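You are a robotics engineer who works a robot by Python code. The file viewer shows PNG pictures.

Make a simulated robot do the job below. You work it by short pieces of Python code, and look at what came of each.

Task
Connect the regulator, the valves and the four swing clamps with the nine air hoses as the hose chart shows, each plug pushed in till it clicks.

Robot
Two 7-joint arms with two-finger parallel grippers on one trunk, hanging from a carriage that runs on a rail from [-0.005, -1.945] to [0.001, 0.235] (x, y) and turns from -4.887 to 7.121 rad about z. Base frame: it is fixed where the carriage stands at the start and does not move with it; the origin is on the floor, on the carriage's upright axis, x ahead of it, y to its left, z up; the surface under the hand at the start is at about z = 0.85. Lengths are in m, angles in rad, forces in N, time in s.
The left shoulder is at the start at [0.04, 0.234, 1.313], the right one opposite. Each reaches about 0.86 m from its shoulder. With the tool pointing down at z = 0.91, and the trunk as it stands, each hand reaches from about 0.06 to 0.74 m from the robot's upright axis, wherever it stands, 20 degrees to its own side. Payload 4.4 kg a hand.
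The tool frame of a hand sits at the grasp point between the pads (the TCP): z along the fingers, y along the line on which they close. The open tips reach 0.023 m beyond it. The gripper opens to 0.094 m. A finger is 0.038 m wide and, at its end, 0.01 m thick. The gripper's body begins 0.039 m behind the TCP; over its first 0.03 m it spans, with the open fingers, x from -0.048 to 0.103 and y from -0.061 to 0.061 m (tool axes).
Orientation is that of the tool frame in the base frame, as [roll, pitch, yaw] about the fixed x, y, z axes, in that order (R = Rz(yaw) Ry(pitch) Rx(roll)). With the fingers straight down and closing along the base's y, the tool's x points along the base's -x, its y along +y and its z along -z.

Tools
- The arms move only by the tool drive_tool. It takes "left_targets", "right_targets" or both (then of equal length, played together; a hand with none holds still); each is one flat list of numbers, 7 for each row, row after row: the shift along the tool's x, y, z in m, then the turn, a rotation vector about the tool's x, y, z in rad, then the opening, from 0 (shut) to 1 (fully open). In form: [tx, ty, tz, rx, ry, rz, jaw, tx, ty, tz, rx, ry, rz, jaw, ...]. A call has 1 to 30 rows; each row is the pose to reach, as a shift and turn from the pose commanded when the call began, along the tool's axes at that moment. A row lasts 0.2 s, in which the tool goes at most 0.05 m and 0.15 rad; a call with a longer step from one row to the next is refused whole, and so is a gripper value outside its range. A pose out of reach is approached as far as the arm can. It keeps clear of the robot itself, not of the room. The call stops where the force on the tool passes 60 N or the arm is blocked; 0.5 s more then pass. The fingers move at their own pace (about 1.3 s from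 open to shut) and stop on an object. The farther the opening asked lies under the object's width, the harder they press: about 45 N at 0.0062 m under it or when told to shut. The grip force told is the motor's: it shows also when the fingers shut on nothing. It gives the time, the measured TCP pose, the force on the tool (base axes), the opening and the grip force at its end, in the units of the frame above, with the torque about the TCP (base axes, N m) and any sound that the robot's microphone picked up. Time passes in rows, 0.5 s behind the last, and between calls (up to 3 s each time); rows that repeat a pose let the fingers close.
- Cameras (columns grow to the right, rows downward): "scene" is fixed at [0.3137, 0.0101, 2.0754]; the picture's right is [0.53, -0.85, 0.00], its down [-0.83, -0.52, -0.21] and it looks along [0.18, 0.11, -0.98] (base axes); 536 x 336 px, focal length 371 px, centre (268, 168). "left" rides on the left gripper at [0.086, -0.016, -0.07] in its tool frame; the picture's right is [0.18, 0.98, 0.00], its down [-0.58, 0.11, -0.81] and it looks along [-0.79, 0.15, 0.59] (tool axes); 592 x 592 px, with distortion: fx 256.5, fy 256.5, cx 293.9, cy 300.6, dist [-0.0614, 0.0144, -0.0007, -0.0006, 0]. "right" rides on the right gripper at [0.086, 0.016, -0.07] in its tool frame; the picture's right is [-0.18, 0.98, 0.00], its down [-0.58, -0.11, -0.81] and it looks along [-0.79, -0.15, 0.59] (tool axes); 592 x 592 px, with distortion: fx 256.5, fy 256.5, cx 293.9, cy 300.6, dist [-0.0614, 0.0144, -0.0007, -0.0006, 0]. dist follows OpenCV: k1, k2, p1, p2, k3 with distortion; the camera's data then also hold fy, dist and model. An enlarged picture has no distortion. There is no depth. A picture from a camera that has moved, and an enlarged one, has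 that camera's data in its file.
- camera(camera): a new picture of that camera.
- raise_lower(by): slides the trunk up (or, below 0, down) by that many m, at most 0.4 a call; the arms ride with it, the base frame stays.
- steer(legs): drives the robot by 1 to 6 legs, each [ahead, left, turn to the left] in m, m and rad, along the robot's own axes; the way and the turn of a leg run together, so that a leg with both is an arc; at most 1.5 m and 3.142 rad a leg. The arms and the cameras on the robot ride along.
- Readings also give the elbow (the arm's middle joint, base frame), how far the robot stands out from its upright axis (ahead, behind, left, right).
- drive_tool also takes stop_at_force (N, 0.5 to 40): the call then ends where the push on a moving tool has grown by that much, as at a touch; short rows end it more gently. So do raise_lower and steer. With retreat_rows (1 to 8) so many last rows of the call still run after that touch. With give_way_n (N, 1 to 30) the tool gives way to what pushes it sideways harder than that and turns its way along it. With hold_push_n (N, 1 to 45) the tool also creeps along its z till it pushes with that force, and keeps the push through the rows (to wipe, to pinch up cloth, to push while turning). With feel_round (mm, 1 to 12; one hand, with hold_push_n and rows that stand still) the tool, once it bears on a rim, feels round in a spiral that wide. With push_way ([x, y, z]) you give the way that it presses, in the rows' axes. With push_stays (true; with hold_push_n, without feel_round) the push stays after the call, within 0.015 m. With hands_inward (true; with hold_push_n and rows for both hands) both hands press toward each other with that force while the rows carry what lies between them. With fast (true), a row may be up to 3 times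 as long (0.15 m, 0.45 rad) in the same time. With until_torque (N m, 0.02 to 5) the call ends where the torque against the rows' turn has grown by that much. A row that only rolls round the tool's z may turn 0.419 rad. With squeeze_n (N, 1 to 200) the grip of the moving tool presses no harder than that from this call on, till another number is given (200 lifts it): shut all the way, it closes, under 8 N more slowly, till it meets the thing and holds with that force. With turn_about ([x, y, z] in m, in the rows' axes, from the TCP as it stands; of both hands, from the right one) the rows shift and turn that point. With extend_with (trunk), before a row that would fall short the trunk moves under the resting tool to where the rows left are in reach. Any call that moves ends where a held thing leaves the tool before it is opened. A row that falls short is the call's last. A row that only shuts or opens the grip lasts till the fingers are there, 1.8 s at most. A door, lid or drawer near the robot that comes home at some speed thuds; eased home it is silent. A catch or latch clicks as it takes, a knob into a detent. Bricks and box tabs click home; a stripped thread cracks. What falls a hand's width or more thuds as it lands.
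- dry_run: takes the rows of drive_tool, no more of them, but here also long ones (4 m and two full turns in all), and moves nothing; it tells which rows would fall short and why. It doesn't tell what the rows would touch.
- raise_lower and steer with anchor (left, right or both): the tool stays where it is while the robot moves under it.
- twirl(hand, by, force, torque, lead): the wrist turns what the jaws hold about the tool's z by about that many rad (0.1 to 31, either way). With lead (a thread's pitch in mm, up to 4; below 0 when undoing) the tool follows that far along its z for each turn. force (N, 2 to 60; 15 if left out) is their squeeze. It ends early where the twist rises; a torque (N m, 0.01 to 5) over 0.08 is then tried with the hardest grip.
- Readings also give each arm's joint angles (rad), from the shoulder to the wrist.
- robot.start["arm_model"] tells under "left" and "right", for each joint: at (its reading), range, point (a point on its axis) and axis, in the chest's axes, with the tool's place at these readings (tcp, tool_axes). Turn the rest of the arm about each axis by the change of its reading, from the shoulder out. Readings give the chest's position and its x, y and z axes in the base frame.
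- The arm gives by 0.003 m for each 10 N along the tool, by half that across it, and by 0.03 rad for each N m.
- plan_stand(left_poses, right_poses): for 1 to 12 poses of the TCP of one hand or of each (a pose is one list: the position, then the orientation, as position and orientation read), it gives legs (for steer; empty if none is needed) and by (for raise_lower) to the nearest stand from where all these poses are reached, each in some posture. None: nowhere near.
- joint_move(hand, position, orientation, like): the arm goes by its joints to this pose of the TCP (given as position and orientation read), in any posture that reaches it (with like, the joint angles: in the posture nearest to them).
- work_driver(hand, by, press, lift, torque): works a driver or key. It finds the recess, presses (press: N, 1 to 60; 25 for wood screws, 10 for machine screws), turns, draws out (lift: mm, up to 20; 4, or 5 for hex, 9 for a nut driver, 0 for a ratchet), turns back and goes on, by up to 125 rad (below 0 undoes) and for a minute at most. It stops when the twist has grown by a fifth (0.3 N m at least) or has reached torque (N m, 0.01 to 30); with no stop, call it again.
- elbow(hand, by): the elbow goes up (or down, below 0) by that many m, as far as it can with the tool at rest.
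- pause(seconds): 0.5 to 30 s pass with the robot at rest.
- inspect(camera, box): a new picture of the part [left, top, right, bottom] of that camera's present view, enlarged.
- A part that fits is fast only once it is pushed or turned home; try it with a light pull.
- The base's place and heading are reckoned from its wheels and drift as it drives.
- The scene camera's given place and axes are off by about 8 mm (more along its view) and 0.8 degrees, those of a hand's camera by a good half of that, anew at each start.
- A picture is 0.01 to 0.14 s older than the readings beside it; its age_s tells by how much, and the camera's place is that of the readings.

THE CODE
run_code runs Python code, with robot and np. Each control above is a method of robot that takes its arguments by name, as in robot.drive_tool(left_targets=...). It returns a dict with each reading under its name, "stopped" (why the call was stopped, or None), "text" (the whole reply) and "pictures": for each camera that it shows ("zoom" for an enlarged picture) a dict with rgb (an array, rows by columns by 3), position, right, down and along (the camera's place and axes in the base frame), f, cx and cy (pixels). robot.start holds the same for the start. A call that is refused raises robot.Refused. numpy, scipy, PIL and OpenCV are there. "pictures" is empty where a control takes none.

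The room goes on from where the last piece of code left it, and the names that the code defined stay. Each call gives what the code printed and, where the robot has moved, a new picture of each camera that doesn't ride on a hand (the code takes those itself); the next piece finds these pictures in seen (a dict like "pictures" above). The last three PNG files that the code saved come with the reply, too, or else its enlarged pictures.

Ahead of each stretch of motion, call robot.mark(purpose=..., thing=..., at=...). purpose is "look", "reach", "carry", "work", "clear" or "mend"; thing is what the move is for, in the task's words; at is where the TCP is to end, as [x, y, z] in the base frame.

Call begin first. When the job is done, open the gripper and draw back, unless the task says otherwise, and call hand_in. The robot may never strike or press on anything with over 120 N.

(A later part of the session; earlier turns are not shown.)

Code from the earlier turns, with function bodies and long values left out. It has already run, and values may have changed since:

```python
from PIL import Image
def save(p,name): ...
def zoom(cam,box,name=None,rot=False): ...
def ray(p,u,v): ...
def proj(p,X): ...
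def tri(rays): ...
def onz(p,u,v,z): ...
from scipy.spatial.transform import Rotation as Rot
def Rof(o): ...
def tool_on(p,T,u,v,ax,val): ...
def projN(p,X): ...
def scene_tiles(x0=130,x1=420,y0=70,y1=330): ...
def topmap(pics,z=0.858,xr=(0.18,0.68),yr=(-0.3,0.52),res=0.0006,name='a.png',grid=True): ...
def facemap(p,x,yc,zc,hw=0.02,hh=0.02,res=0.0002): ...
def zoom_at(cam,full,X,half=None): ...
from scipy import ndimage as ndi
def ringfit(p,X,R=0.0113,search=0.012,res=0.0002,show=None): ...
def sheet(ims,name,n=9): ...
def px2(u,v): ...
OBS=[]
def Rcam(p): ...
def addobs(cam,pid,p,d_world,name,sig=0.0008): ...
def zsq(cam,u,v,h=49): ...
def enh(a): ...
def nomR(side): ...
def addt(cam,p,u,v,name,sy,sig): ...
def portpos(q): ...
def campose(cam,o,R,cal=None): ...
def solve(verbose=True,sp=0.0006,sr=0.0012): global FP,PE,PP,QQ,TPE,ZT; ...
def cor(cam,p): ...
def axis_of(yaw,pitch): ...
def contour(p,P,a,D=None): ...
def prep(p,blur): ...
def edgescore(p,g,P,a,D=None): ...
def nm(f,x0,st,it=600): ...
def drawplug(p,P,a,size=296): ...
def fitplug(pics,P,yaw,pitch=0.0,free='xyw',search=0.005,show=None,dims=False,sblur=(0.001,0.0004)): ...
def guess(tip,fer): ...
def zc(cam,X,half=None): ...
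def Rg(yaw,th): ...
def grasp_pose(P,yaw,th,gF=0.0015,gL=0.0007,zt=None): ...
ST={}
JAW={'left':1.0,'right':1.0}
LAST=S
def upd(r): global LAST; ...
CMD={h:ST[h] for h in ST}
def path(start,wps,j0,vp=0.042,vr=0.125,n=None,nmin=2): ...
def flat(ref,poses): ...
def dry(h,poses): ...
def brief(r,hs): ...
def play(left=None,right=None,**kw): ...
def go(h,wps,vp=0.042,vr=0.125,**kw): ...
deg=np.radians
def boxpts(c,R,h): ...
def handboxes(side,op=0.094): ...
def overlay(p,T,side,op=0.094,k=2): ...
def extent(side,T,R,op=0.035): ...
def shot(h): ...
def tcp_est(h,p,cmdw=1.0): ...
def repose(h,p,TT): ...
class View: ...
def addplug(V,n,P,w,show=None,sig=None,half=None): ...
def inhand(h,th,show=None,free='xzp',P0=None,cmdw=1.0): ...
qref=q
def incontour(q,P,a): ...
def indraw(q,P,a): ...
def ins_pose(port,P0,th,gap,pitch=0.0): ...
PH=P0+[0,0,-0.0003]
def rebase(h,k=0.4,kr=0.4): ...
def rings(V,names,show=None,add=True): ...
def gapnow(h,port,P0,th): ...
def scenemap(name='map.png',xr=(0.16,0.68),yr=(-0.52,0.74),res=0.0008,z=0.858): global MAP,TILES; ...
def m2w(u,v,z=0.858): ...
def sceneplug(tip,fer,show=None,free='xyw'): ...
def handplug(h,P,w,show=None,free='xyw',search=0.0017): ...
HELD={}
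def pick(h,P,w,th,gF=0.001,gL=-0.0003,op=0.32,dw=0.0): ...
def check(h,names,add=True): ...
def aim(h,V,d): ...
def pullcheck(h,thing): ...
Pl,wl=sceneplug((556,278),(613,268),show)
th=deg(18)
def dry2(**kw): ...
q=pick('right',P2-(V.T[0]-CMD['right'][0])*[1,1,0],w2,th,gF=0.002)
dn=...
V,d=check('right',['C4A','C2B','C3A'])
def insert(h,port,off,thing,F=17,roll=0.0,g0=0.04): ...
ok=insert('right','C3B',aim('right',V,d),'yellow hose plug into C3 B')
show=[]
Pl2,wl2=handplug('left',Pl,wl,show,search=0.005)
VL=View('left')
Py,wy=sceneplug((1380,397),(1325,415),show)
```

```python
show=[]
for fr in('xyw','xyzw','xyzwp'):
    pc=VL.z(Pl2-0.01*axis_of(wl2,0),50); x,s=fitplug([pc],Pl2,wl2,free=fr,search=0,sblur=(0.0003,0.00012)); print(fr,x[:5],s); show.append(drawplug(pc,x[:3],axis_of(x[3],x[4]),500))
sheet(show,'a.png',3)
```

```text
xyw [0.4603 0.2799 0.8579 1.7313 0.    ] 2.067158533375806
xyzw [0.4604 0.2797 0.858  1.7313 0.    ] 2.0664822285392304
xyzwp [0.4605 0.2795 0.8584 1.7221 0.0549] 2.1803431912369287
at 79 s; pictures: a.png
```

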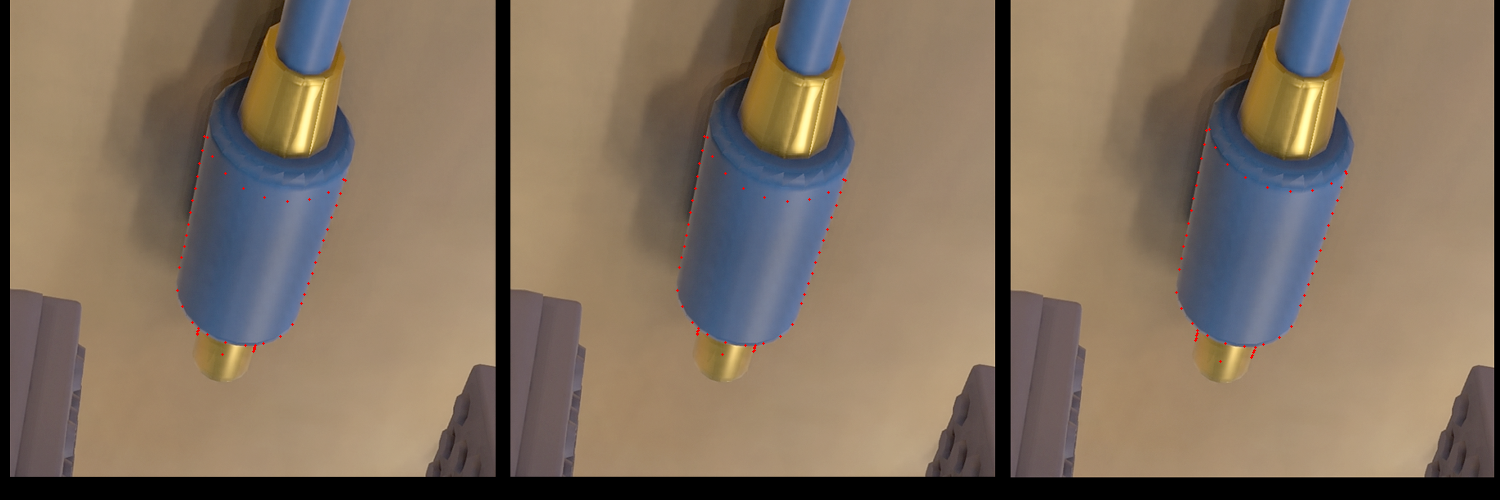

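```python
def infit(h,q,th,P0,free='zp',verbose=True):
    sg=1 if h=='left' else -1; x=np.array([*P0,0.0,0.0])
    def pts(x):
        P=x[:3]; a=axis_of(x[3],x[4]); n1=np.cross(a,[0,1.,0]); n1/=np.linalg.norm(n1); n2=np.cross(n1,a); out=[];tn=[]
        for s,R_,t0,t1 in((0,0.008,-0.15,1.1),(-0.026,0.008,-0.4,0.9),(-0.037,0.0045,-0.9,1.1)):
            for t in np.linspace(t0,t1,14):
                out.append(P+s*a+R_*(np.cos(t)*n1+sg*np.sin(t)*n2)); tn.append(-np.sin(t)*n1+sg*np.cos(t)*n2)
        return np.array(out),np.array(tn)
    idx=['xyzwp'.index(c) for c in free]
    for lev,b in enumerate((3.0,1.3)):
        g=prep(q,b)
        def sc(x):
            p_,tn=pts(x); uv=projN(q,p_); t=projN(q,p_+1e-4*tn)-uv; t/=np.linalg.norm(t,axis=1,keepdims=True)
            v=np.stack([ndi.map_coordinates(g[0][...,k],[uv[:,1],uv[:,0]],order=1)*-t[:,1]+ndi.map_coordinates(g[1][...,k],[uv[:,1],uv[:,0]],order=1)*t[:,0] for k in range(3)],-1)
            return np.sqrt(np.linalg.norm(v,axis=1)).mean()
        if lev==0:
            best=max((sc(x+[0,0,dz,0,dp]),dz,dp) for dz in np.arange(-0.003,0.00301,0.0003) for dp in np.arange(-0.12,0.121,0.012)); x[[2,4]]+=best[1:]
        def f(u): y=x.copy(); y[idx]=u; return -sc(y)
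        x[idx],s=nm(f,x[idx],np.array([.0005,.0002,.0002,.01,.01])[idx])
    if verbose: print('in hand',(x[:3]-P0)*1000,'yaw,pitch',x[3:],round(s,2))
    return x
print('earlier grips:'); infit('left',qref,deg(21),PH); infit('right',q,th,HELD['right']['P'])
def release(h,thing):
    T,R=CMD[h]; f=LAST[h+'_wrist_force'][0]; T=T+[0.0004*max(f,0),0,0]
    robot.mark(purpose='clear',thing=thing,at=(T+[-0.02,0,0.035]).tolist())
    play(**{h:[(T,R,0.33)]}); return (T+[-0.02,0,0.035],R,0.36)
w0=release('right','yellow hose plug in C3 B')
Ty,Ry=grasp_pose(Py,wy,deg(22))
rp=path(CMD['right'],[w0,(np.array([0.46,-0.13,0.99]),Rg(-0.5,th),0.36),(Ty+[0,0,0.045],Ry,0.36)],JAW['right'])
if dry2(right=rp):
    robot.mark(purpose='reach',thing='free end of the yellow hose in C3 B, for V4 B',at=Ty.tolist())
    play(right=rp); rebase('right',0.25,0.25)
    Pg=np.array([0.4603,0.279,0.8579])
    robot.mark(purpose='reach',thing='blue hose for C2 A, left plug',at=grasp_pose(Pg,1.725,th)[0].tolist())
    q=pick('left',Pg,1.725,th,gF=0.002)
    x=infit('left',q,th,HELD['left']['P']); Image.fromarray(indraw(q,x[:3],axis_of(x[3],x[4]))).save('a.png')
```

```text
earlier grips:
in hand [0.     0.     0.1488] yaw,pitch [ 0.     -0.0032] 2.25
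in hand [0.     0.     0.4248] yaw,pitch [0.     0.0076] 1.94
t 79.6 stopped None
right [ 0.5578 -0.0176  0.9095] err [-0.0009 -0.0016  0.0005] [ 0.0015 -0.0058 -0.0002] F [-0.4, 0.4, 0.9] open 0.0309 0.1 q [1.293, 0.227, -1.906, 1.415, -2.149, 1.082, -1.698]
  > right joints allow a turn about the tool's z of: [5.236, -1.396]
every row is in reach
t 82.7 stopped None
right [ 0.3489 -0.3256  0.9239] err [-0.0003 -0.0005 -0.0001] [ 0.0006 -0.0014  0.0055] F [0.5, 0.7, -0.5] open 0.0342 0.1 q [1.218, 1.051, -1.995, 2.21, -2.433, 1.442, -0.595]
  > right joints allow a turn about the tool's z of: [4.363, -2.618]
t 85.2 stopped None
left [0.4645 0.2521 0.878 ] err [ 0.     -0.      0.0007] [-0.0062 -0.0004  0.0028] F [0.9, -1.0, 0.1] open 0.014 45.2 q [1.216, 0.679, -1.897, 1.674, 1.114, -1.372, 2.896]
  > left joints allow a turn about the tool's z of: [5.934, -0.175]
in hand [0.     0.     2.2694] yaw,pitch [0.     0.0885] 2.08
at 85 s; pictures: scene, a.png
```

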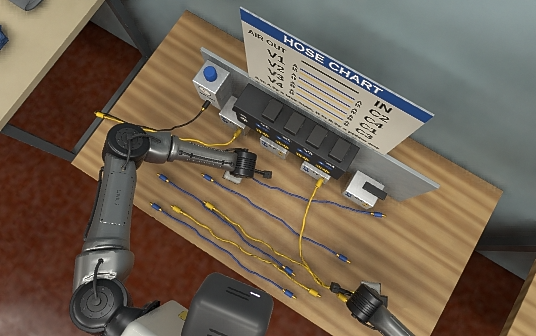

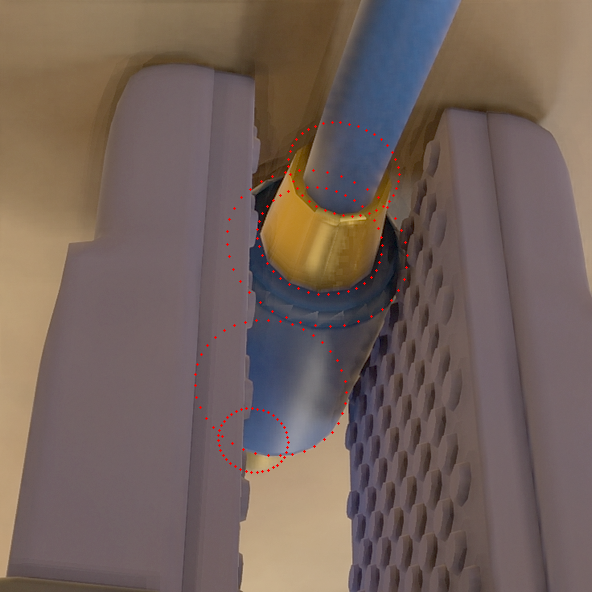

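```python
H=HELD['left']; H['P']=x[:3].copy(); H['true']=x[4]; H['pitch']=0.045
T=CMD['left'][0]; Ti,Ri=ins_pose('C2A',H['P'],th,0.04,H['pitch'])
up=[(T+[0,0.008,0.05],CMD['left'][1],0),(np.array([0.45,0.355,1.07]),Rg(1.5,th),0),(np.array([0.44,0.46,1.2]),Rg(1.25,th),0),(np.array([0.435,0.53,1.36]),Rg(0.85,th),0),(np.array([0.43,0.58,1.395]),Rg(0.55,th),0),(np.array([0.435,0.60,1.38]),Rg(0.3,th),0)]
dn=[(np.array([0.46,0.49,1.27]),Rg(-0.05,th),0),(np.array([0.49,0.32,1.09]),Rg(-0.3,th),0),(np.array([0.505,0.22,0.955]),Rg(-0.12,th),0),(Ti,Ri,0)]
if dry2(left=[(w_[0],w_[1],0) for w_ in up+dn]):
    robot.mark(purpose='carry',thing='blue hose to C2 A, drawing its far end clear of the clamps',at=ins_pose('C2A',H['P'],th,0.0)[0].tolist())
    r=go('left',up,vp=0.03)
    r=go('left',dn,vp=0.032); rebase('left',0.25,0.25)
    V,d=check('left',['C1A','C2B','C3A'])
    q,_=inhand('left',th); x=infit('left',q,th,H['P']); Image.fromarray(indraw(q,x[:3],axis_of(x[3],x[4]))).save('a.png')
```

```text
every row is in reach
t 90.8 stopped None
left [0.4341 0.5996 1.3799] err [-0.0009 -0.0004 -0.0001] [-0.0033 -0.0009 -0.0015] F [0.2, 0.0, -0.2] open 0.0141 45.2 q [2.087, 1.426, -1.511, 1.566, 1.508, -1.855, 0.405]
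  > left joints allow a turn about the tool's z of: [3.316, -2.443]
t 95.6 stopped None
left [0.5203 0.204  0.9089] err [-0.0001 -0.0002  0.0001] [ 0.0006  0.0012 -0.0015] F [0.0, -0.9, 0.0] open 0.0141 45.2 q [1.286, 0.702, -1.895, 1.731, 0.958, -1.021, 1.274]
  > left joints allow a turn about the tool's z of: [4.538, -3.142]
pose-cmd [-0.1723 -0.0647 -0.3178] [-0.0004  0.0005 -0.0019]
C1A [0.     0.0861 0.0196] [0.011  0.0111 4.9478]
C2B [0.     0.0441 0.0092] [0.0111 0.0111 4.7831]
C3A [ 0.     -0.0085  0.0198] [0.0111 0.0111 5.863 ]
in hand [0.     0.     0.2905] yaw,pitch [0.     0.0766] 1.97
at 96 s; pictures: scene, b.png, a.png
```

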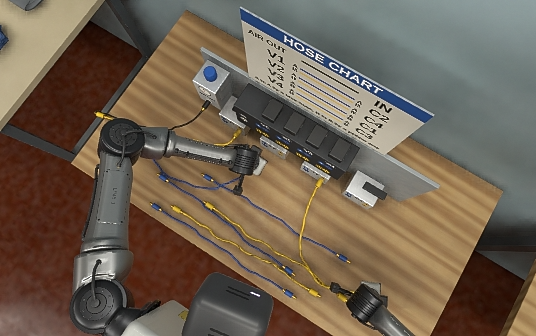

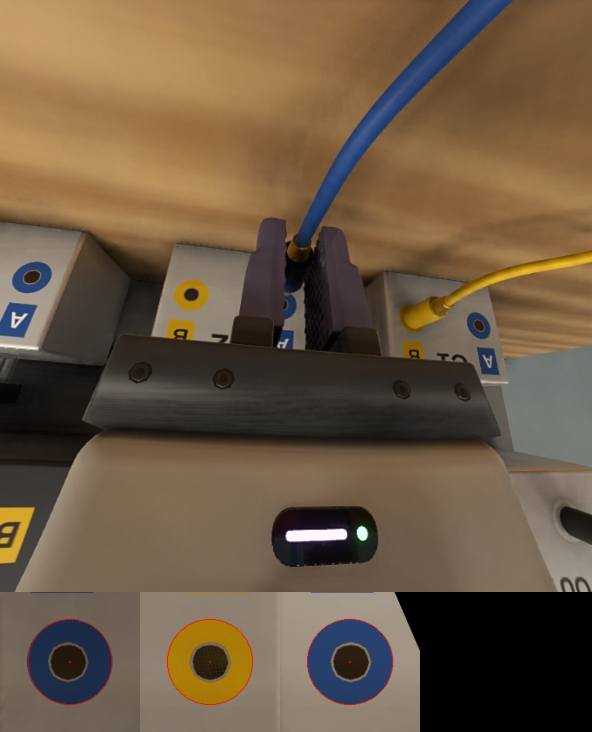

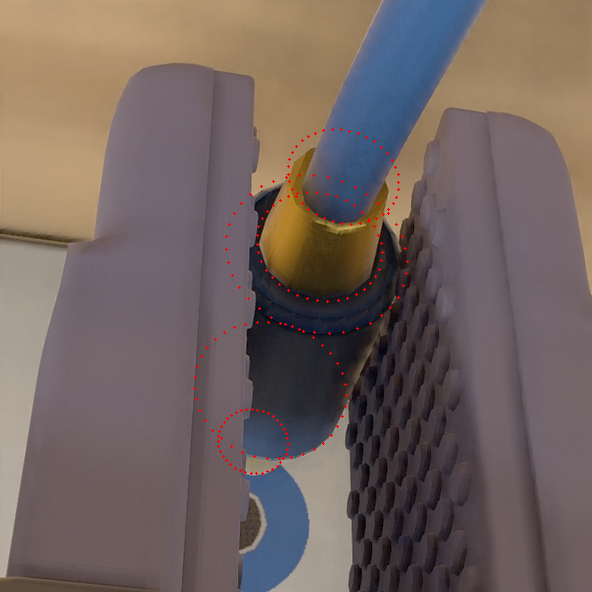

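```python
import inspect as _i
def insert(h,port,off,thing,F=17,roll=0.0,g0=0.04):
    H=HELD[h]; a=axis_of(QQ[3],0); Rr=Rot.from_rotvec(roll*a).as_matrix()
    def pose(g):
        T,R=ins_pose(port,H['P'],H['th'],g,H['pitch']); return PP[port]+Rr@(T-PP[port])+off,Rr@R
    robot.mark(purpose='work',thing=thing,at=pose(0.0015)[0].tolist())
    gs=[g for g in(0.035,0.03,0.025,0.02,0.016,0.012,0.008,0.004,0.001,-0.002,-0.004,-0.0062) if g<g0]
    r=play(**{h:[(*pose(g),0) for g in gs]},stop_at_force=F)
    T0=pose(0)[0]; gap=(T0-ST[h][0])@a; f=r[h+'_wrist_force']
    print('gap mm',round(gap*1000,1),'torque',r[h+'_ft_torque'])
    if r['stopped']: CMD[h]=(T0-a*(gap+0.0005*f[0]),CMD[h][1])
    if 'snap' not in r['text'] and 'click' not in r['text']: print('NO SNAP'); return False
    T,R=CMD[h]; T2=T+a*(0.00048*f[0]-0.0024)+[0,0,-0.0004]; x0=ST[h][0]@a
    robot.mark(purpose='work',thing='light pull to check: '+thing,at=T2.tolist())
    r=play(**{h:[((T+T2)/2,R,0),(T2,R,0)]}); print('pull',r[h+'_wrist_force'],'moved mm',round((ST[h][0]@a-x0)*1000,1))
    return r[h+'_wrist_force'][0]>1.5
H['P']=x[:3].copy()
ok=insert('left','C2A',aim('left',V,d)+[0,0,-0.0003],'blue hose plug into C2 A'); print(ok)
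_=scenemap(yr=(-0.48,0.80))
```

```text
t 98.5 stopped None
left [0.559  0.2045 0.9081] err [-0.0076  0.0003 -0.0005] [-0.0015  0.0032 -0.0021] F [-15.0, 1.0, 5.9] open 0.014 45.3 q [1.29, 0.646, -1.862, 1.576, 1.047, -0.991, 1.152]
  > left joints allow a turn about the tool's z of: [4.363, -3.142]
  > heard: snap
gap mm 1.4 torque [0.03, 0.18, 0.08]
t 99.4 stopped None
left [0.5589 0.2044 0.9081] err [ 0.0019  0.0002 -0.0001] [-0.0025 -0.0008 -0.0004] F [4.0, -2.4, -2.0] open 0.014 44.1 q [1.283, 0.651, -1.861, 1.588, 1.035, -0.997, 1.166]
  > left joints allow a turn about the tool's z of: [4.363, -3.142]
pull [4.0, -2.4, -2.0] moved mm -0.1
True
at 99 s; pictures: scene, map.png
```

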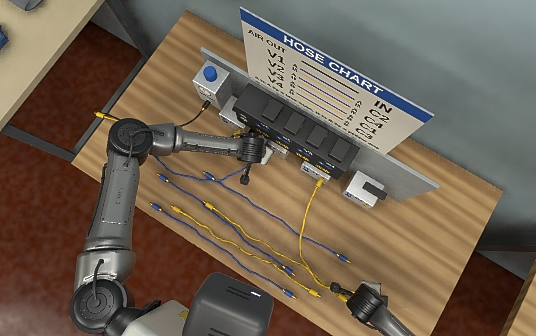

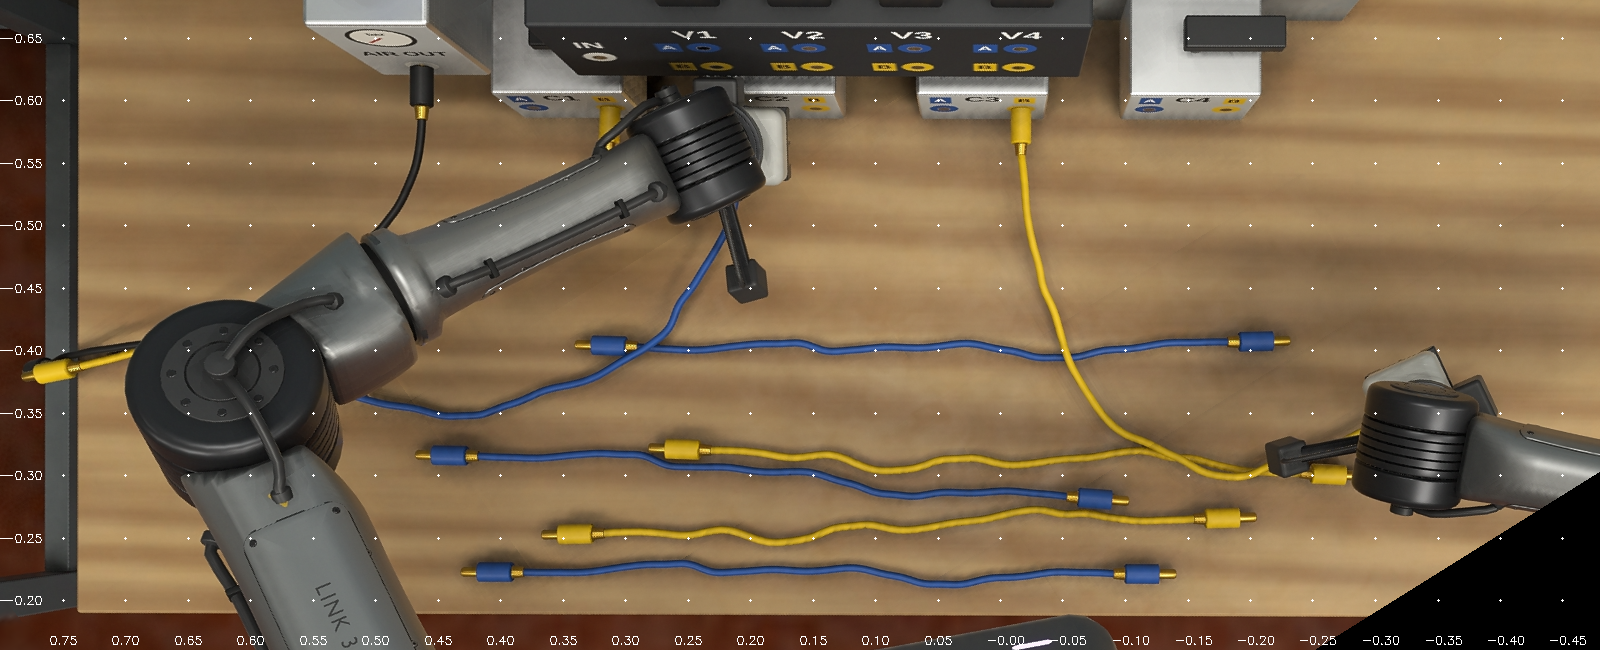

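```python
show=[]; P2,w2=handplug('right',Py,wy,show,search=0.005); VR=View('right'); save(VR.full,'b.png')
pc=VR.z(P2-0.01*axis_of(w2,0),50); x,s=fitplug([pc],P2,w2,free='xyzwp',search=0,sblur=(0.0003,0.00012),show=show); print(x[:5],s); sheet(show,'a.png',2)
```

```text
hand fit [ 0.3601 -0.3494  0.8579 -1.1376  0.    ] [-0.755   0.8012  0.    ] 0.001 2.45 pose-cmd [-0.0922 -0.0713 -0.4148]
[ 0.3604 -0.3503  0.8573 -1.1358  0.0087] 2.534612655903506
at 99 s; pictures: b.png, a.png
```

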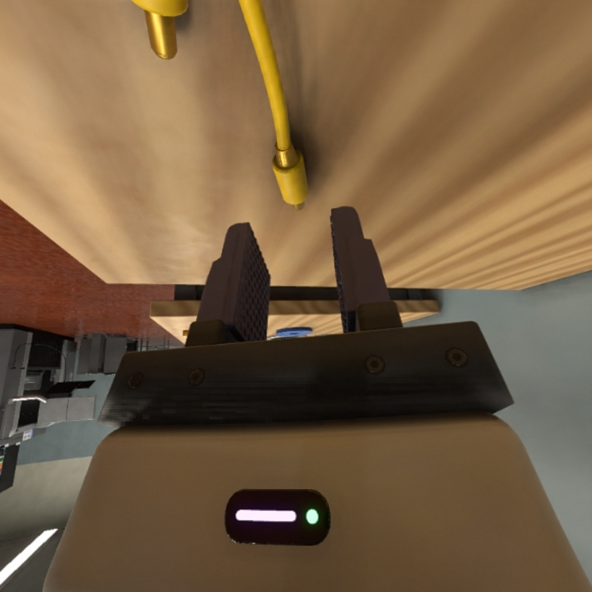

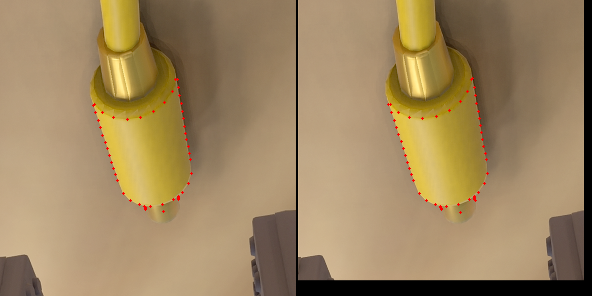

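```python
def regauge(h):
    H=HELD[h]; q,_=inhand(h,H['th']); x=infit(h,q,H['th'],H['P']); Image.fromarray(indraw(q,x[:3],axis_of(x[3],x[4]))).save('a.png'); return x
th=deg(22)
robot.mark(purpose='reach',thing='free end of the yellow hose in C3 B, for V4 B',at=grasp_pose(P2,w2,th)[0].tolist())
q=pick('right',(P2+Py)/2,w2,th,gF=0.002); x=regauge('right'); H=HELD['right']
if 0.0125<LAST['right_opening']<0.016 and abs(x[4])<0.03:
    H['P']=x[:3].copy(); T=CMD['right'][0]; Ti,Ri=ins_pose('V4B',H['P'],th,0.04)
    wps=[(T+[0.004,0.004,0.05],CMD['right'][1],0),(np.array([0.41,-0.25,1.06]),Rg(-0.7,th),0),(np.array([0.485,-0.09,1.075]),Rg(-0.2,th),0),(Ti,Ri,0)]
    if dry2(right=wps):
        robot.mark(purpose='carry',thing='yellow hose from C3 B to V4 B',at=ins_pose('V4B',H['P'],th,0.0)[0].tolist())
        go('right',wps,vp=0.034); rebase('right',0.25,0.25)
        V,d=check('right',['V3A','V3B','V2B','C3A','C4A']); x=regauge('right')
```

```text
t 101.7 stopped None
right [ 0.3476 -0.3244  0.8785] err [-0.001  -0.0002  0.0005] [-0.0016 -0.0013 -0.0038] F [-0.5, -0.4, 1.0] open 0.0141 44.8 q [1.145, 0.988, -2.023, 2.107, -2.496, 1.377, -0.553]
  > right joints allow a turn about the tool's z of: [4.189, -2.618]
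in hand [0.     0.     0.7213] yaw,pitch [0.     0.0102] 1.85
every row is in reach
t 105.5 stopped None
right [ 0.5201 -0.0113  1.0385] err [ 0.0022 -0.0009 -0.0012] [-0.0015 -0.     -0.0003] F [0.7, -0.1, -0.6] open 0.0141 44.5 q [1.496, 0.316, -1.824, 1.785, -2.101, 1.311, -1.538]
  > right joints allow a turn about the tool's z of: [5.236, -1.745]
pose-cmd [ 0.8493 -0.1904 -0.4548] [-0.0009 -0.0009 -0.0007]
V3A [ 0.     -0.033   1.6784] [0.0107 0.0108 0.5943]
V3B [ 0.      0.0353 -0.3762] [0.0111 0.0111 6.7691]
V2B [ 0.      0.2258 -0.4039] [0.0111 0.0111 7.36  ]
C3A [ 0.     -0.0405 -0.5812] [0.011  0.011  5.3881]
C4A [ 0.     -0.0586 -0.3005] [0.011  0.011  5.6294]
in hand [0.     0.     0.4231] yaw,pitch [0.   0.03] 2.22
at 106 s; pictures: scene, b.png, a.png
```

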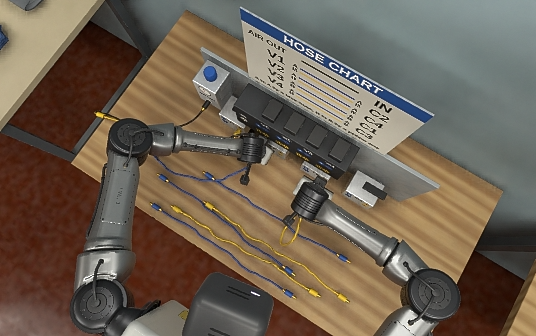

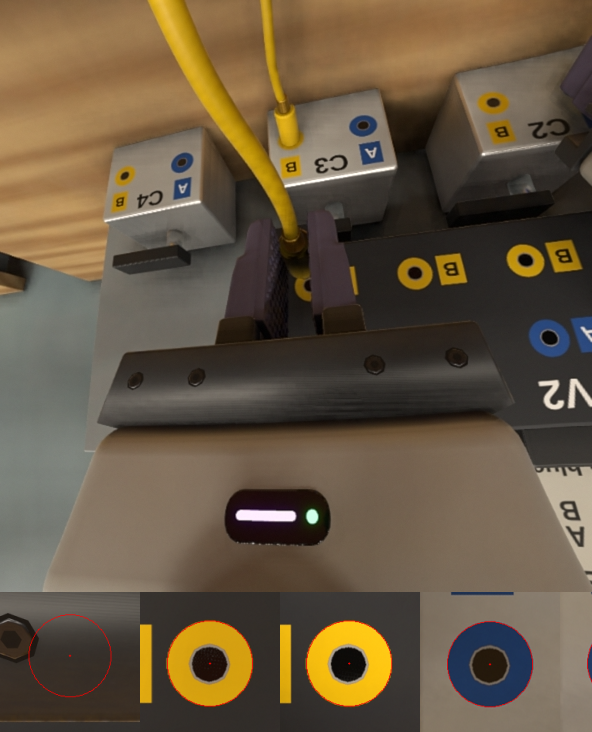

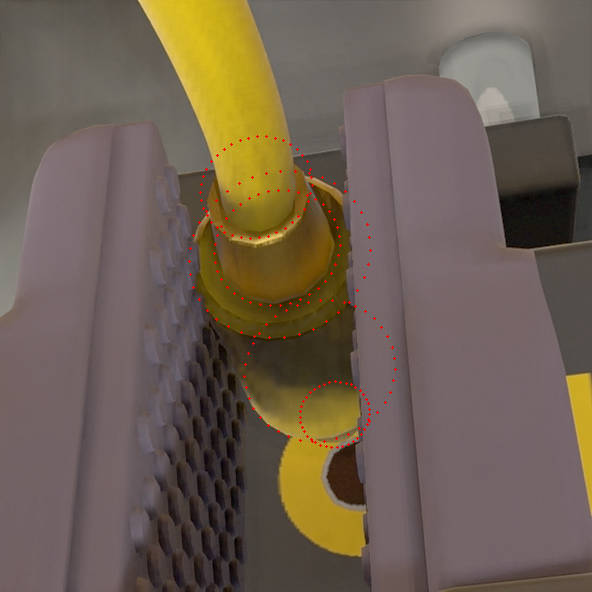

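```python
OBS[:]=[o for o in OBS if not(o['name']=='V3A' and o['pid']==V.pid) and not(o['name']=='C1A' and o['pid']==50.6)]; d.pop('V3A')
def rings(V,names,show=None,add=True):
    out={}
    for n in names:
        if not V.sees(PP[n]): continue
        z=V.z(PP[n],60); Xp,info=ringfit(z,PP[n],R=0.011,search=0.003,show=show)
        good=info[2]>3.8; print(n,(Xp-PP[n])*1000,np.round(info,4),'' if good else 'left out')
        if good:
            out[n]=Xp-PP[n]
            if add: addobs(V.h,V.pid,V.zraw,ray(V.zraw,*proj(z,Xp))[1],n,0.0008)
    return out
H['P']=x[:3].copy()
ok=insert('right','V4B',aim('right',V,d)+[0,0,-0.008*x[4]],'yellow hose plug into V4 B'); print(ok)
_=scenemap(yr=(-0.48,0.80))
```

```text
t 108.7 stopped stopped in row 12 (right hand): the force on the tool changed by as much as was asked; the commanded pose now lies on the row's line, as far along as the tool got
right [ 0.557  -0.0118  1.0402] err [-0.0071 -0.0015  0.0011] [ 0.0006  0.01   -0.0014] F [-3.1, -0.7, 0.9] open 0.0142 44.9 q [1.496, 0.291, -1.808, 1.644, -2.051, 1.264, -1.655]
  > right joints allow a turn about the tool's z of: [5.236, -1.396]
  > heard: snap
  > stopped in row 12 (right hand): the force on the tool changed by as much as was asked; the commanded pose now lies on the row's line, as far along as the tool got
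gap mm 0.9 torque [-0.01, 0.07, -0.01]
t 109.1 stopped None
right [ 0.5566 -0.0119  1.0398] err [ 0.0019 -0.0016  0.0011] [-0.0024 -0.006   0.0004] F [6.3, 2.9, -2.5] open 0.014 45.1 q [1.496, 0.293, -1.813, 1.655, -2.07, 1.264, -1.642]
  > right joints allow a turn about the tool's z of: [5.236, -1.571]
pull [6.3, 2.9, -2.5] moved mm -0.4
True
at 109 s; pictures: scene, map.png
```

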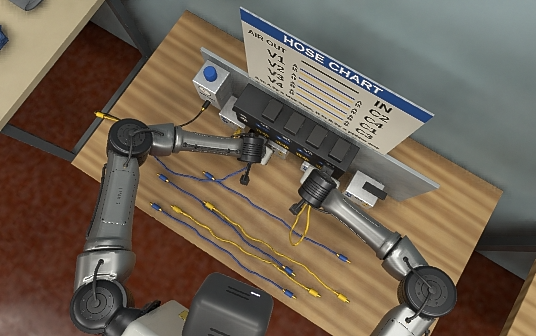

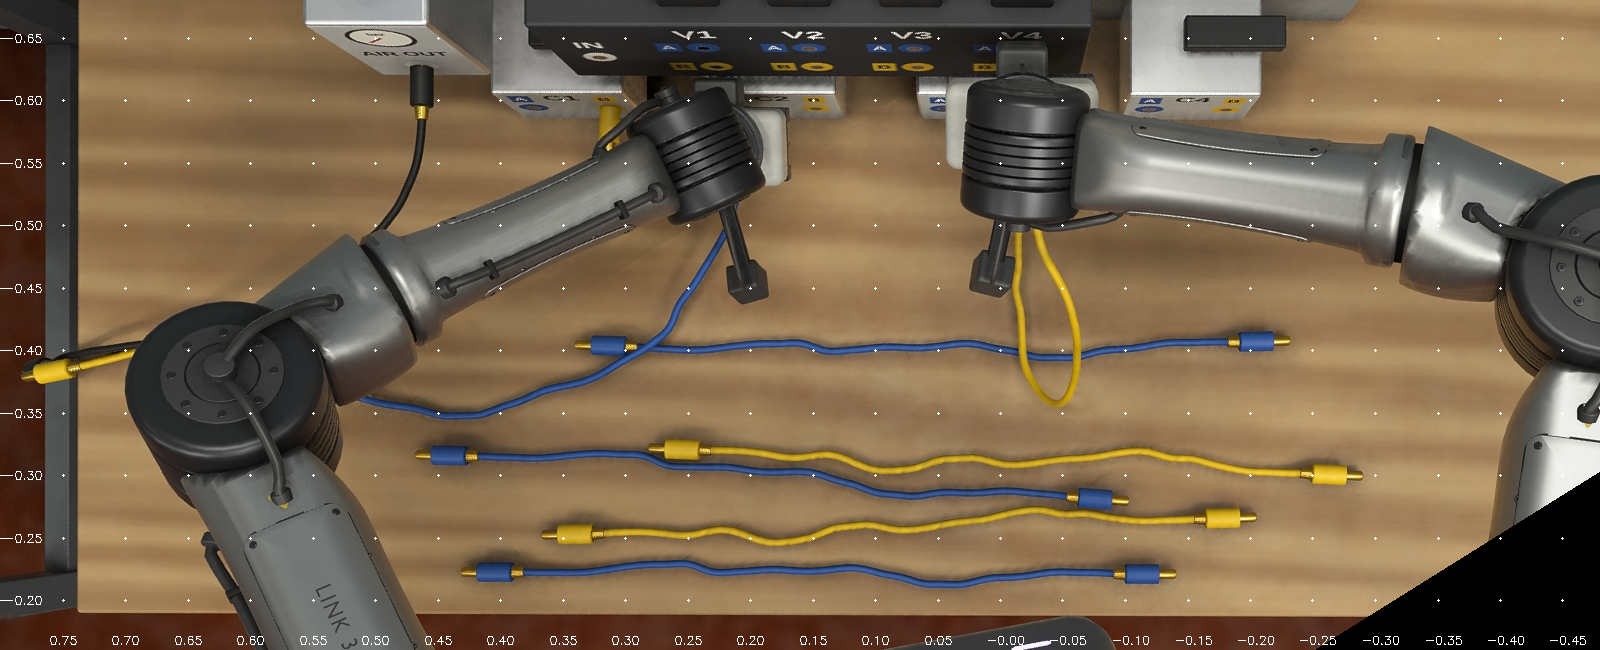

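```python
show=[]; Pr,wr=sceneplug((1290,341),(1228,343),show)
th=deg(18); Tr,Rr=grasp_pose(Pr,wr,th)
def release2(things):
    rows={}; w={}
    for h in things:
        T,R=CMD[h]; T=T+[0.0004*max(LAST[h+'_wrist_force'][0],0),0,0]; rows[h]=[(T,R,0.33)]; w[h]=(T+[-0.02,0,0.035],R,0.36)
    robot.mark(purpose='clear',thing=' and '.join(things.values()),at=w[list(things)[0]][0].tolist()); play(**rows); return w
w=release2({'right':'yellow hose plug in V4 B','left':'blue hose plug in C2 A'})
rp=path(CMD['right'],[w['right'],(np.array([0.48,-0.14,1.07]),Rg(-0.55,th),0.36),(np.array([0.42,-0.22,0.99]),Rg(-1.3,th),0.36),(Tr+[0,-0.006,0.03],Rr,0.36)],JAW['right'])
lp=path(CMD['left'],[w['left'],(np.array([0.42,0.31,1.04]),Rg(1.0,th),0.36)],JAW['left'],n=len(rp))
if dry2(left=lp,right=rp):
    robot.mark(purpose='reach',thing='blue hose for C3 A, right plug',at=Tr.tolist())
    play(left=lp,right=rp); rebase('left',0.25,0.25); rebase('right',0.25,0.25)
    P2,w2=handplug('right',Pr,wr,show,search=0.0034); VR=View('right'); save(VR.full,'b.png')
    pc=VR.z(P2-0.01*axis_of(w2,0),50); x,s=fitplug([pc],P2,w2,free='xyzwp',search=0,sblur=(0.0003,0.00012),show=show); print(x[:5],s); sheet(show,'a.png',3)
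    _=scenemap(yr=(-0.48,0.80))
```

```text
plug [ 0.4086 -0.2174  0.8579 -1.4797  0.    ] 3.23
t 109.9 stopped None
left [0.5596 0.2041 0.9076] err [ 0.0026 -0.0001 -0.0006] [ 0.0006 -0.0068  0.0005] F [0.5, -0.4, -0.1] open 0.031 0.0 q [1.285, 0.651, -1.861, 1.59, 1.026, -0.997, 1.169]
right [ 0.5562 -0.0108  1.0402] err [-0.001  -0.0005  0.0015] [-0.0024 -0.008   0.0004] F [0.2, 0.2, 0.0] open 0.031 0.0 q [1.496, 0.293, -1.815, 1.656, -2.072, 1.264, -1.642]
  > left joints allow a turn about the tool's z of: [4.363, -3.142]
  > right joints allow a turn about the tool's z of: [5.236, -1.571]
every row is in reach
t 113.6 stopped None
left [0.4215 0.3106 1.0403] err [0.0015 0.0006 0.0003] [-0.0035 -0.0052  0.0046] F [0.6, -1.0, -0.2] open 0.0343 0.1 q [1.382, 1.07, -1.735, 2.204, 1.038, -1.541, 2.206]
right [ 0.404  -0.1961  0.9097] err [-0.0022  0.0007  0.0014] [-0.0018 -0.0006  0.0003] F [-0.2, -0.3, -0.6] open 0.0338 0.1 q [1.18, 0.66, -1.848, 1.948, -2.15, 1.539, -0.227]
  > left joints allow a turn about the tool's z of: [5.411, -0.873]
  > right joints allow a turn about the tool's z of: [3.665, -2.967]
hand fit [ 0.408  -0.2185  0.8579 -1.5525  0.    ] [-0.6266 -1.0857  0.    ] -0.073 2.08 pose-cmd [-0.8861  0.4115  0.475 ]
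[ 0.4079 -0.22    0.8567 -1.5552 -0.0116] 2.1277554360419377
at 114 s; pictures: scene, b.png, a.png, map.png
```

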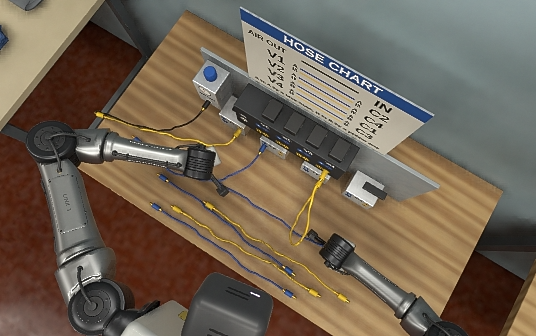

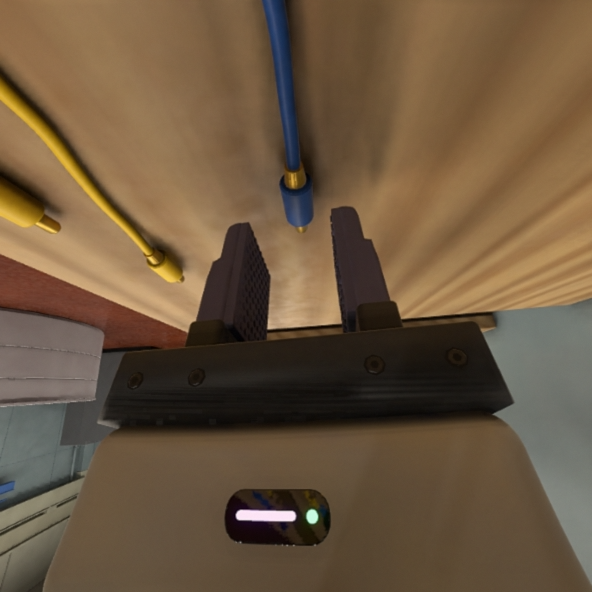

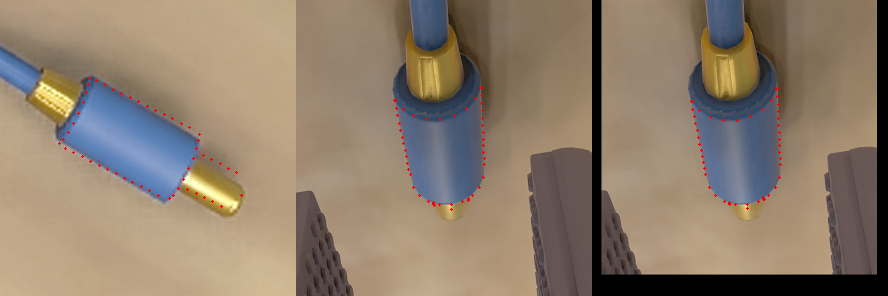

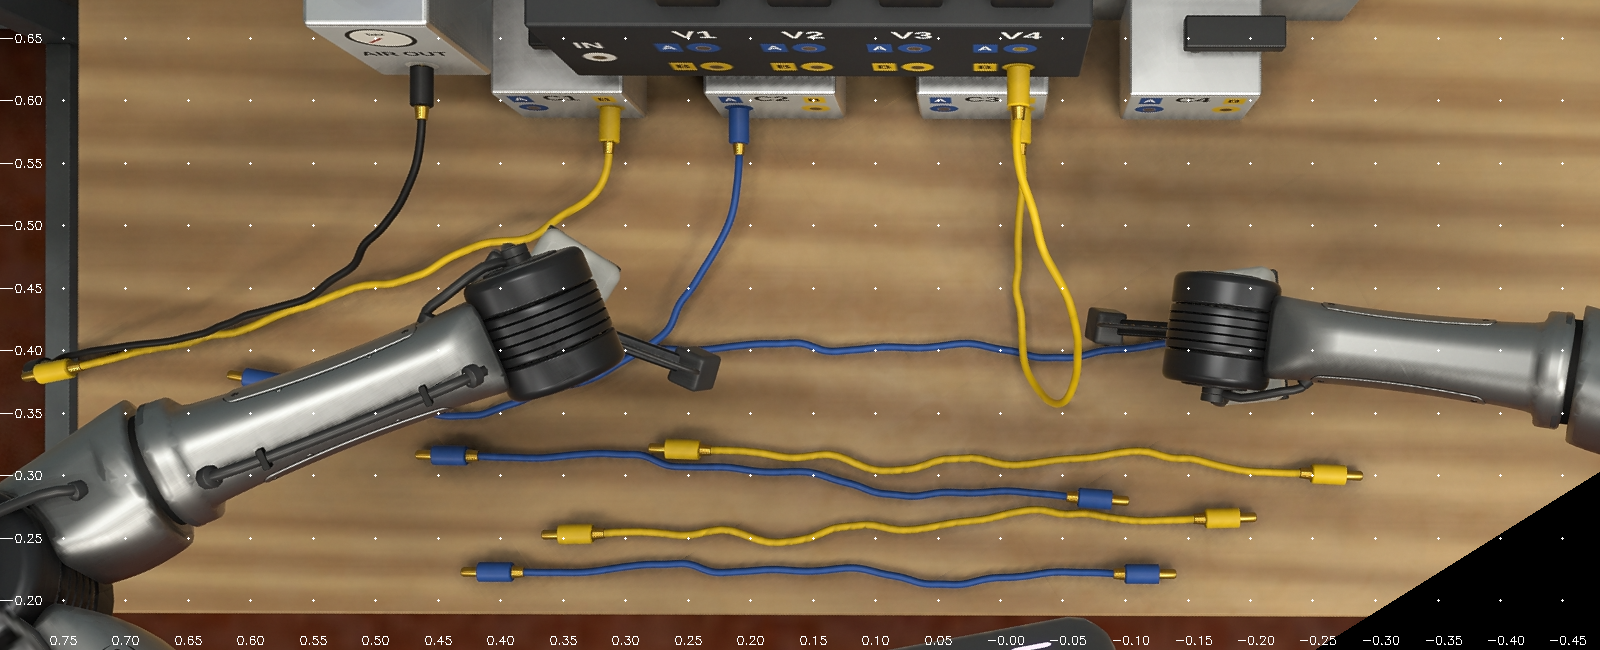

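```python
def rolled(port,TR_,roll):
    Rr=Rot.from_rotvec(roll*axis_of(QQ[3],0)).as_matrix(); return PP[port]+Rr@(TR_[0]-PP[port]),Rr@TR_[1]
q=pick('right',P2-(VR.T[0]-CMD['right'][0])*[1,1,0],w2,th,gF=0.002); x=regauge('right'); H=HELD['right']
roll=deg(-13)
if 0.0125<LAST['right_opening']<0.016 and abs(x[4])<0.03:
    H['P']=x[:3].copy(); T=CMD['right'][0]; Ti,Ri=rolled('C3A',ins_pose('C3A',H['P'],th,0.04),roll)
    w1=[(T+[-0.01,-0.025,0.035],CMD['right'][1],0),(np.array([0.315,-0.29,0.99]),Rg(-1.6,th),0),(np.array([0.29,-0.17,1.10]),Rg(-1.2,th),0),(np.array([0.34,0.0,1.12]),Rg(-0.5,th),0),(np.array([0.44,0.075,1.04]),rolled('C3A',(Ti,Rg(-0.1,th)),roll*0.7)[1],0),(Ti+[-0.01,0.012,0.03],Ri,0),(Ti,Ri,0)]
    pp=path(CMD['right'],w1,0,vp=0.034); print(len(pp))
    if dry2(right=pp):
        robot.mark(purpose='carry',thing='blue hose to C3 A, round the yellow loop',at=ins_pose('C3A',H['P'],th,0.0)[0].tolist())
        play(right=pp); rebase('right',0.25,0.25)
        V,d=check('right',['C2B','C4A','C4B']); x=regauge('right')
```

```text
t 115.8 stopped None
right [ 0.4078 -0.1932  0.8781] err [-0.0006 -0.0015  0.0008] [-0.0009  0.0005 -0.0013] F [1.0, 0.2, 0.9] open 0.0141 45.4 q [1.126, 0.625, -1.847, 1.855, -2.166, 1.501, -0.187]
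  > right joints allow a turn about the tool's z of: [3.84, -2.967]
in hand [ 0.      0.     -0.3539] yaw,pitch [0.     0.0041] 2.51
28
right hand would fall short: row 9, 10, 11, 12, 13, 14 (row 9: joint 4 at its end (1 is at the shoulder); short by 0.023 m and 0.052 rad; another posture of the arm reaches the last pose; with extend_with the robot looks for a place from which the rows are in reach)
at 116 s; pictures: scene, a.png
```

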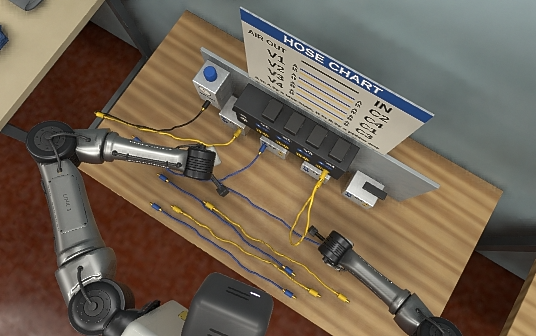

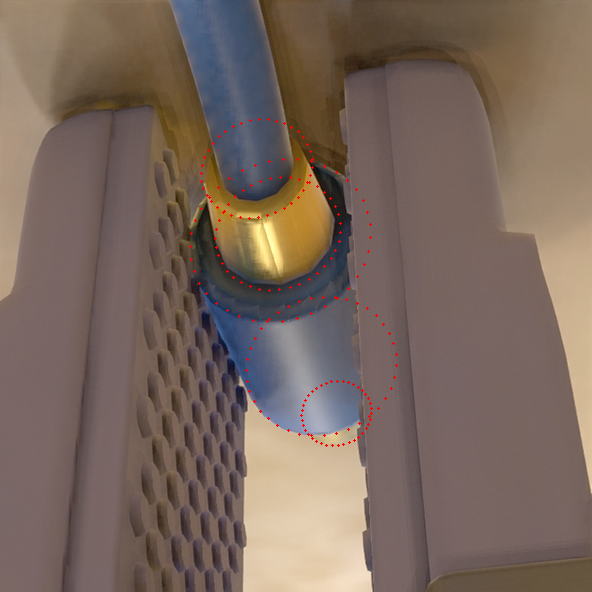

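```python
w1=[(T+[-0.01,-0.025,0.035],CMD['right'][1],0),(np.array([0.32,-0.29,0.965]),Rg(-1.6,deg(12)),0),(np.array([0.305,-0.16,1.025]),Rg(-1.15,deg(6)),0),(np.array([0.335,0.0,1.06]),Rg(-0.5,deg(10)),0),(np.array([0.44,0.08,1.02]),rolled('C3A',(Ti,Rg(-0.1,th)),roll*0.7)[1],0),(Ti+[-0.01,0.012,0.03],Ri,0),(Ti,Ri,0)]
pp=path(CMD['right'],w1,0,vp=0.034); print(len(pp))
if dry2(right=pp):
    robot.mark(purpose='carry',thing='blue hose to C3 A, round the yellow loop',at=ins_pose('C3A',H['P'],th,0.0)[0].tolist())
    play(right=pp); rebase('right',0.25,0.25)
    V,d=check('right',['C2B','C4A','C4B']); x=regauge('right')
```

```text
26
every row is in reach
t 121.5 stopped None
right [0.5188 0.0483 0.9098] err [-0.0003 -0.0007  0.0001] [ 0.0016 -0.0011  0.    ] F [0.2, -0.6, -0.6] open 0.0141 45.0 q [1.332, -0.016, -1.998, 1.337, -2.08, 1.312, -1.609]
  > right joints allow a turn about the tool's z of: [5.061, -1.396]
pose-cmd [-0.4517 -0.1828  0.0947] [ 0.0006 -0.0001 -0.0008]
C2B [ 0.      0.0895 -0.3136] [0.0112 0.011  3.6632] left out
C4A [ 0.     -0.798  -0.6264] [0.0111 0.0111 5.5925] 
C4B [ 0.     -1.0088 -0.7405] [0.0112 0.011  4.4857] 
in hand [ 0.      0.     -0.1878] yaw,pitch [ 0.     -0.0027] 1.91
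at 121 s; pictures: scene, b.png, a.png
```

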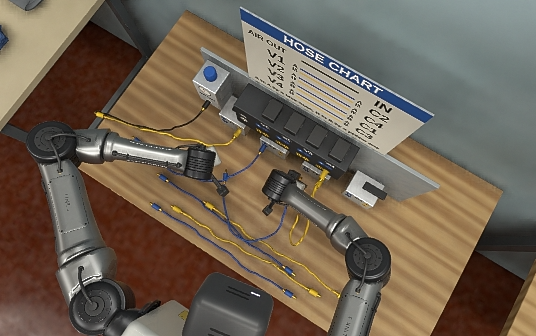

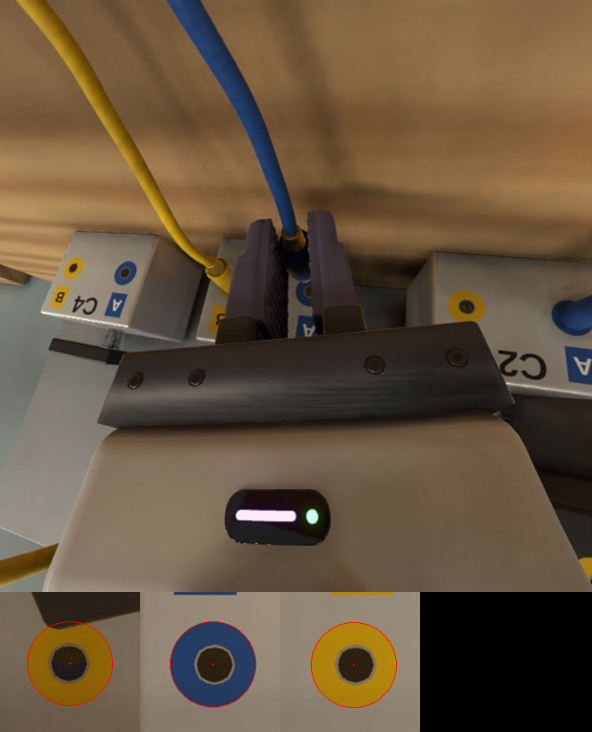

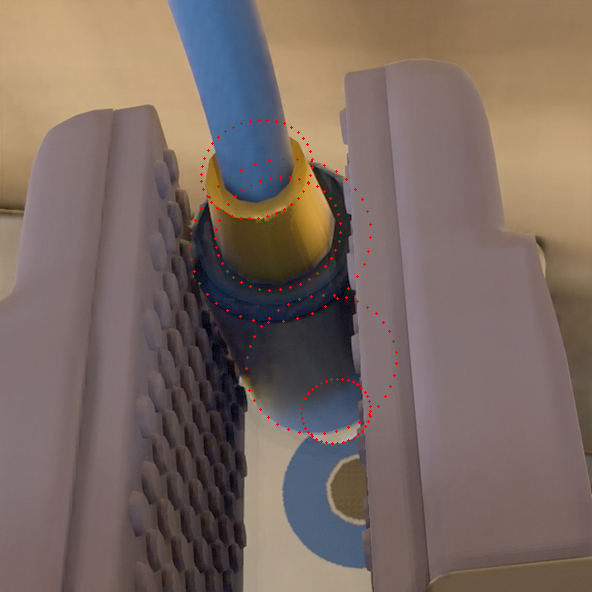

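```python
H['P']=x[:3].copy()
ok=insert('right','C3A',np.array([0,-0.0001,-0.0005]),'blue hose plug into C3 A',roll=roll); print(ok)
_=scenemap(yr=(-0.48,0.80)); VL=View('left'); save(VL.full,'b.png')
```

```text
t 124.3 stopped None
right [0.5603 0.0488 0.9102] err [-0.005  -0.      0.0008] [-0.002   0.0087 -0.0039] F [-8.4, -1.0, 0.8] open 0.0141 45.0 q [1.321, -0.054, -1.979, 1.147, -2.028, 1.264, -1.759]
  > right joints allow a turn about the tool's z of: [5.236, -1.222]
  > heard: snap
gap mm -1.2 torque [-0.01, 0.14, -0.06]
t 125.0 stopped None
right [0.5602 0.0487 0.9099] err [ 0.0013 -0.0001  0.0009] [-0.0003 -0.0012  0.0004] F [2.0, -0.6, -2.0] open 0.0141 45.3 q [1.321, -0.051, -1.983, 1.162, -2.042, 1.262, -1.742]
  > right joints allow a turn about the tool's z of: [5.061, -1.222]
pull [2.0, -0.6, -2.0] moved mm -0.1
True
at 125 s; pictures: scene, map.png, b.png
```

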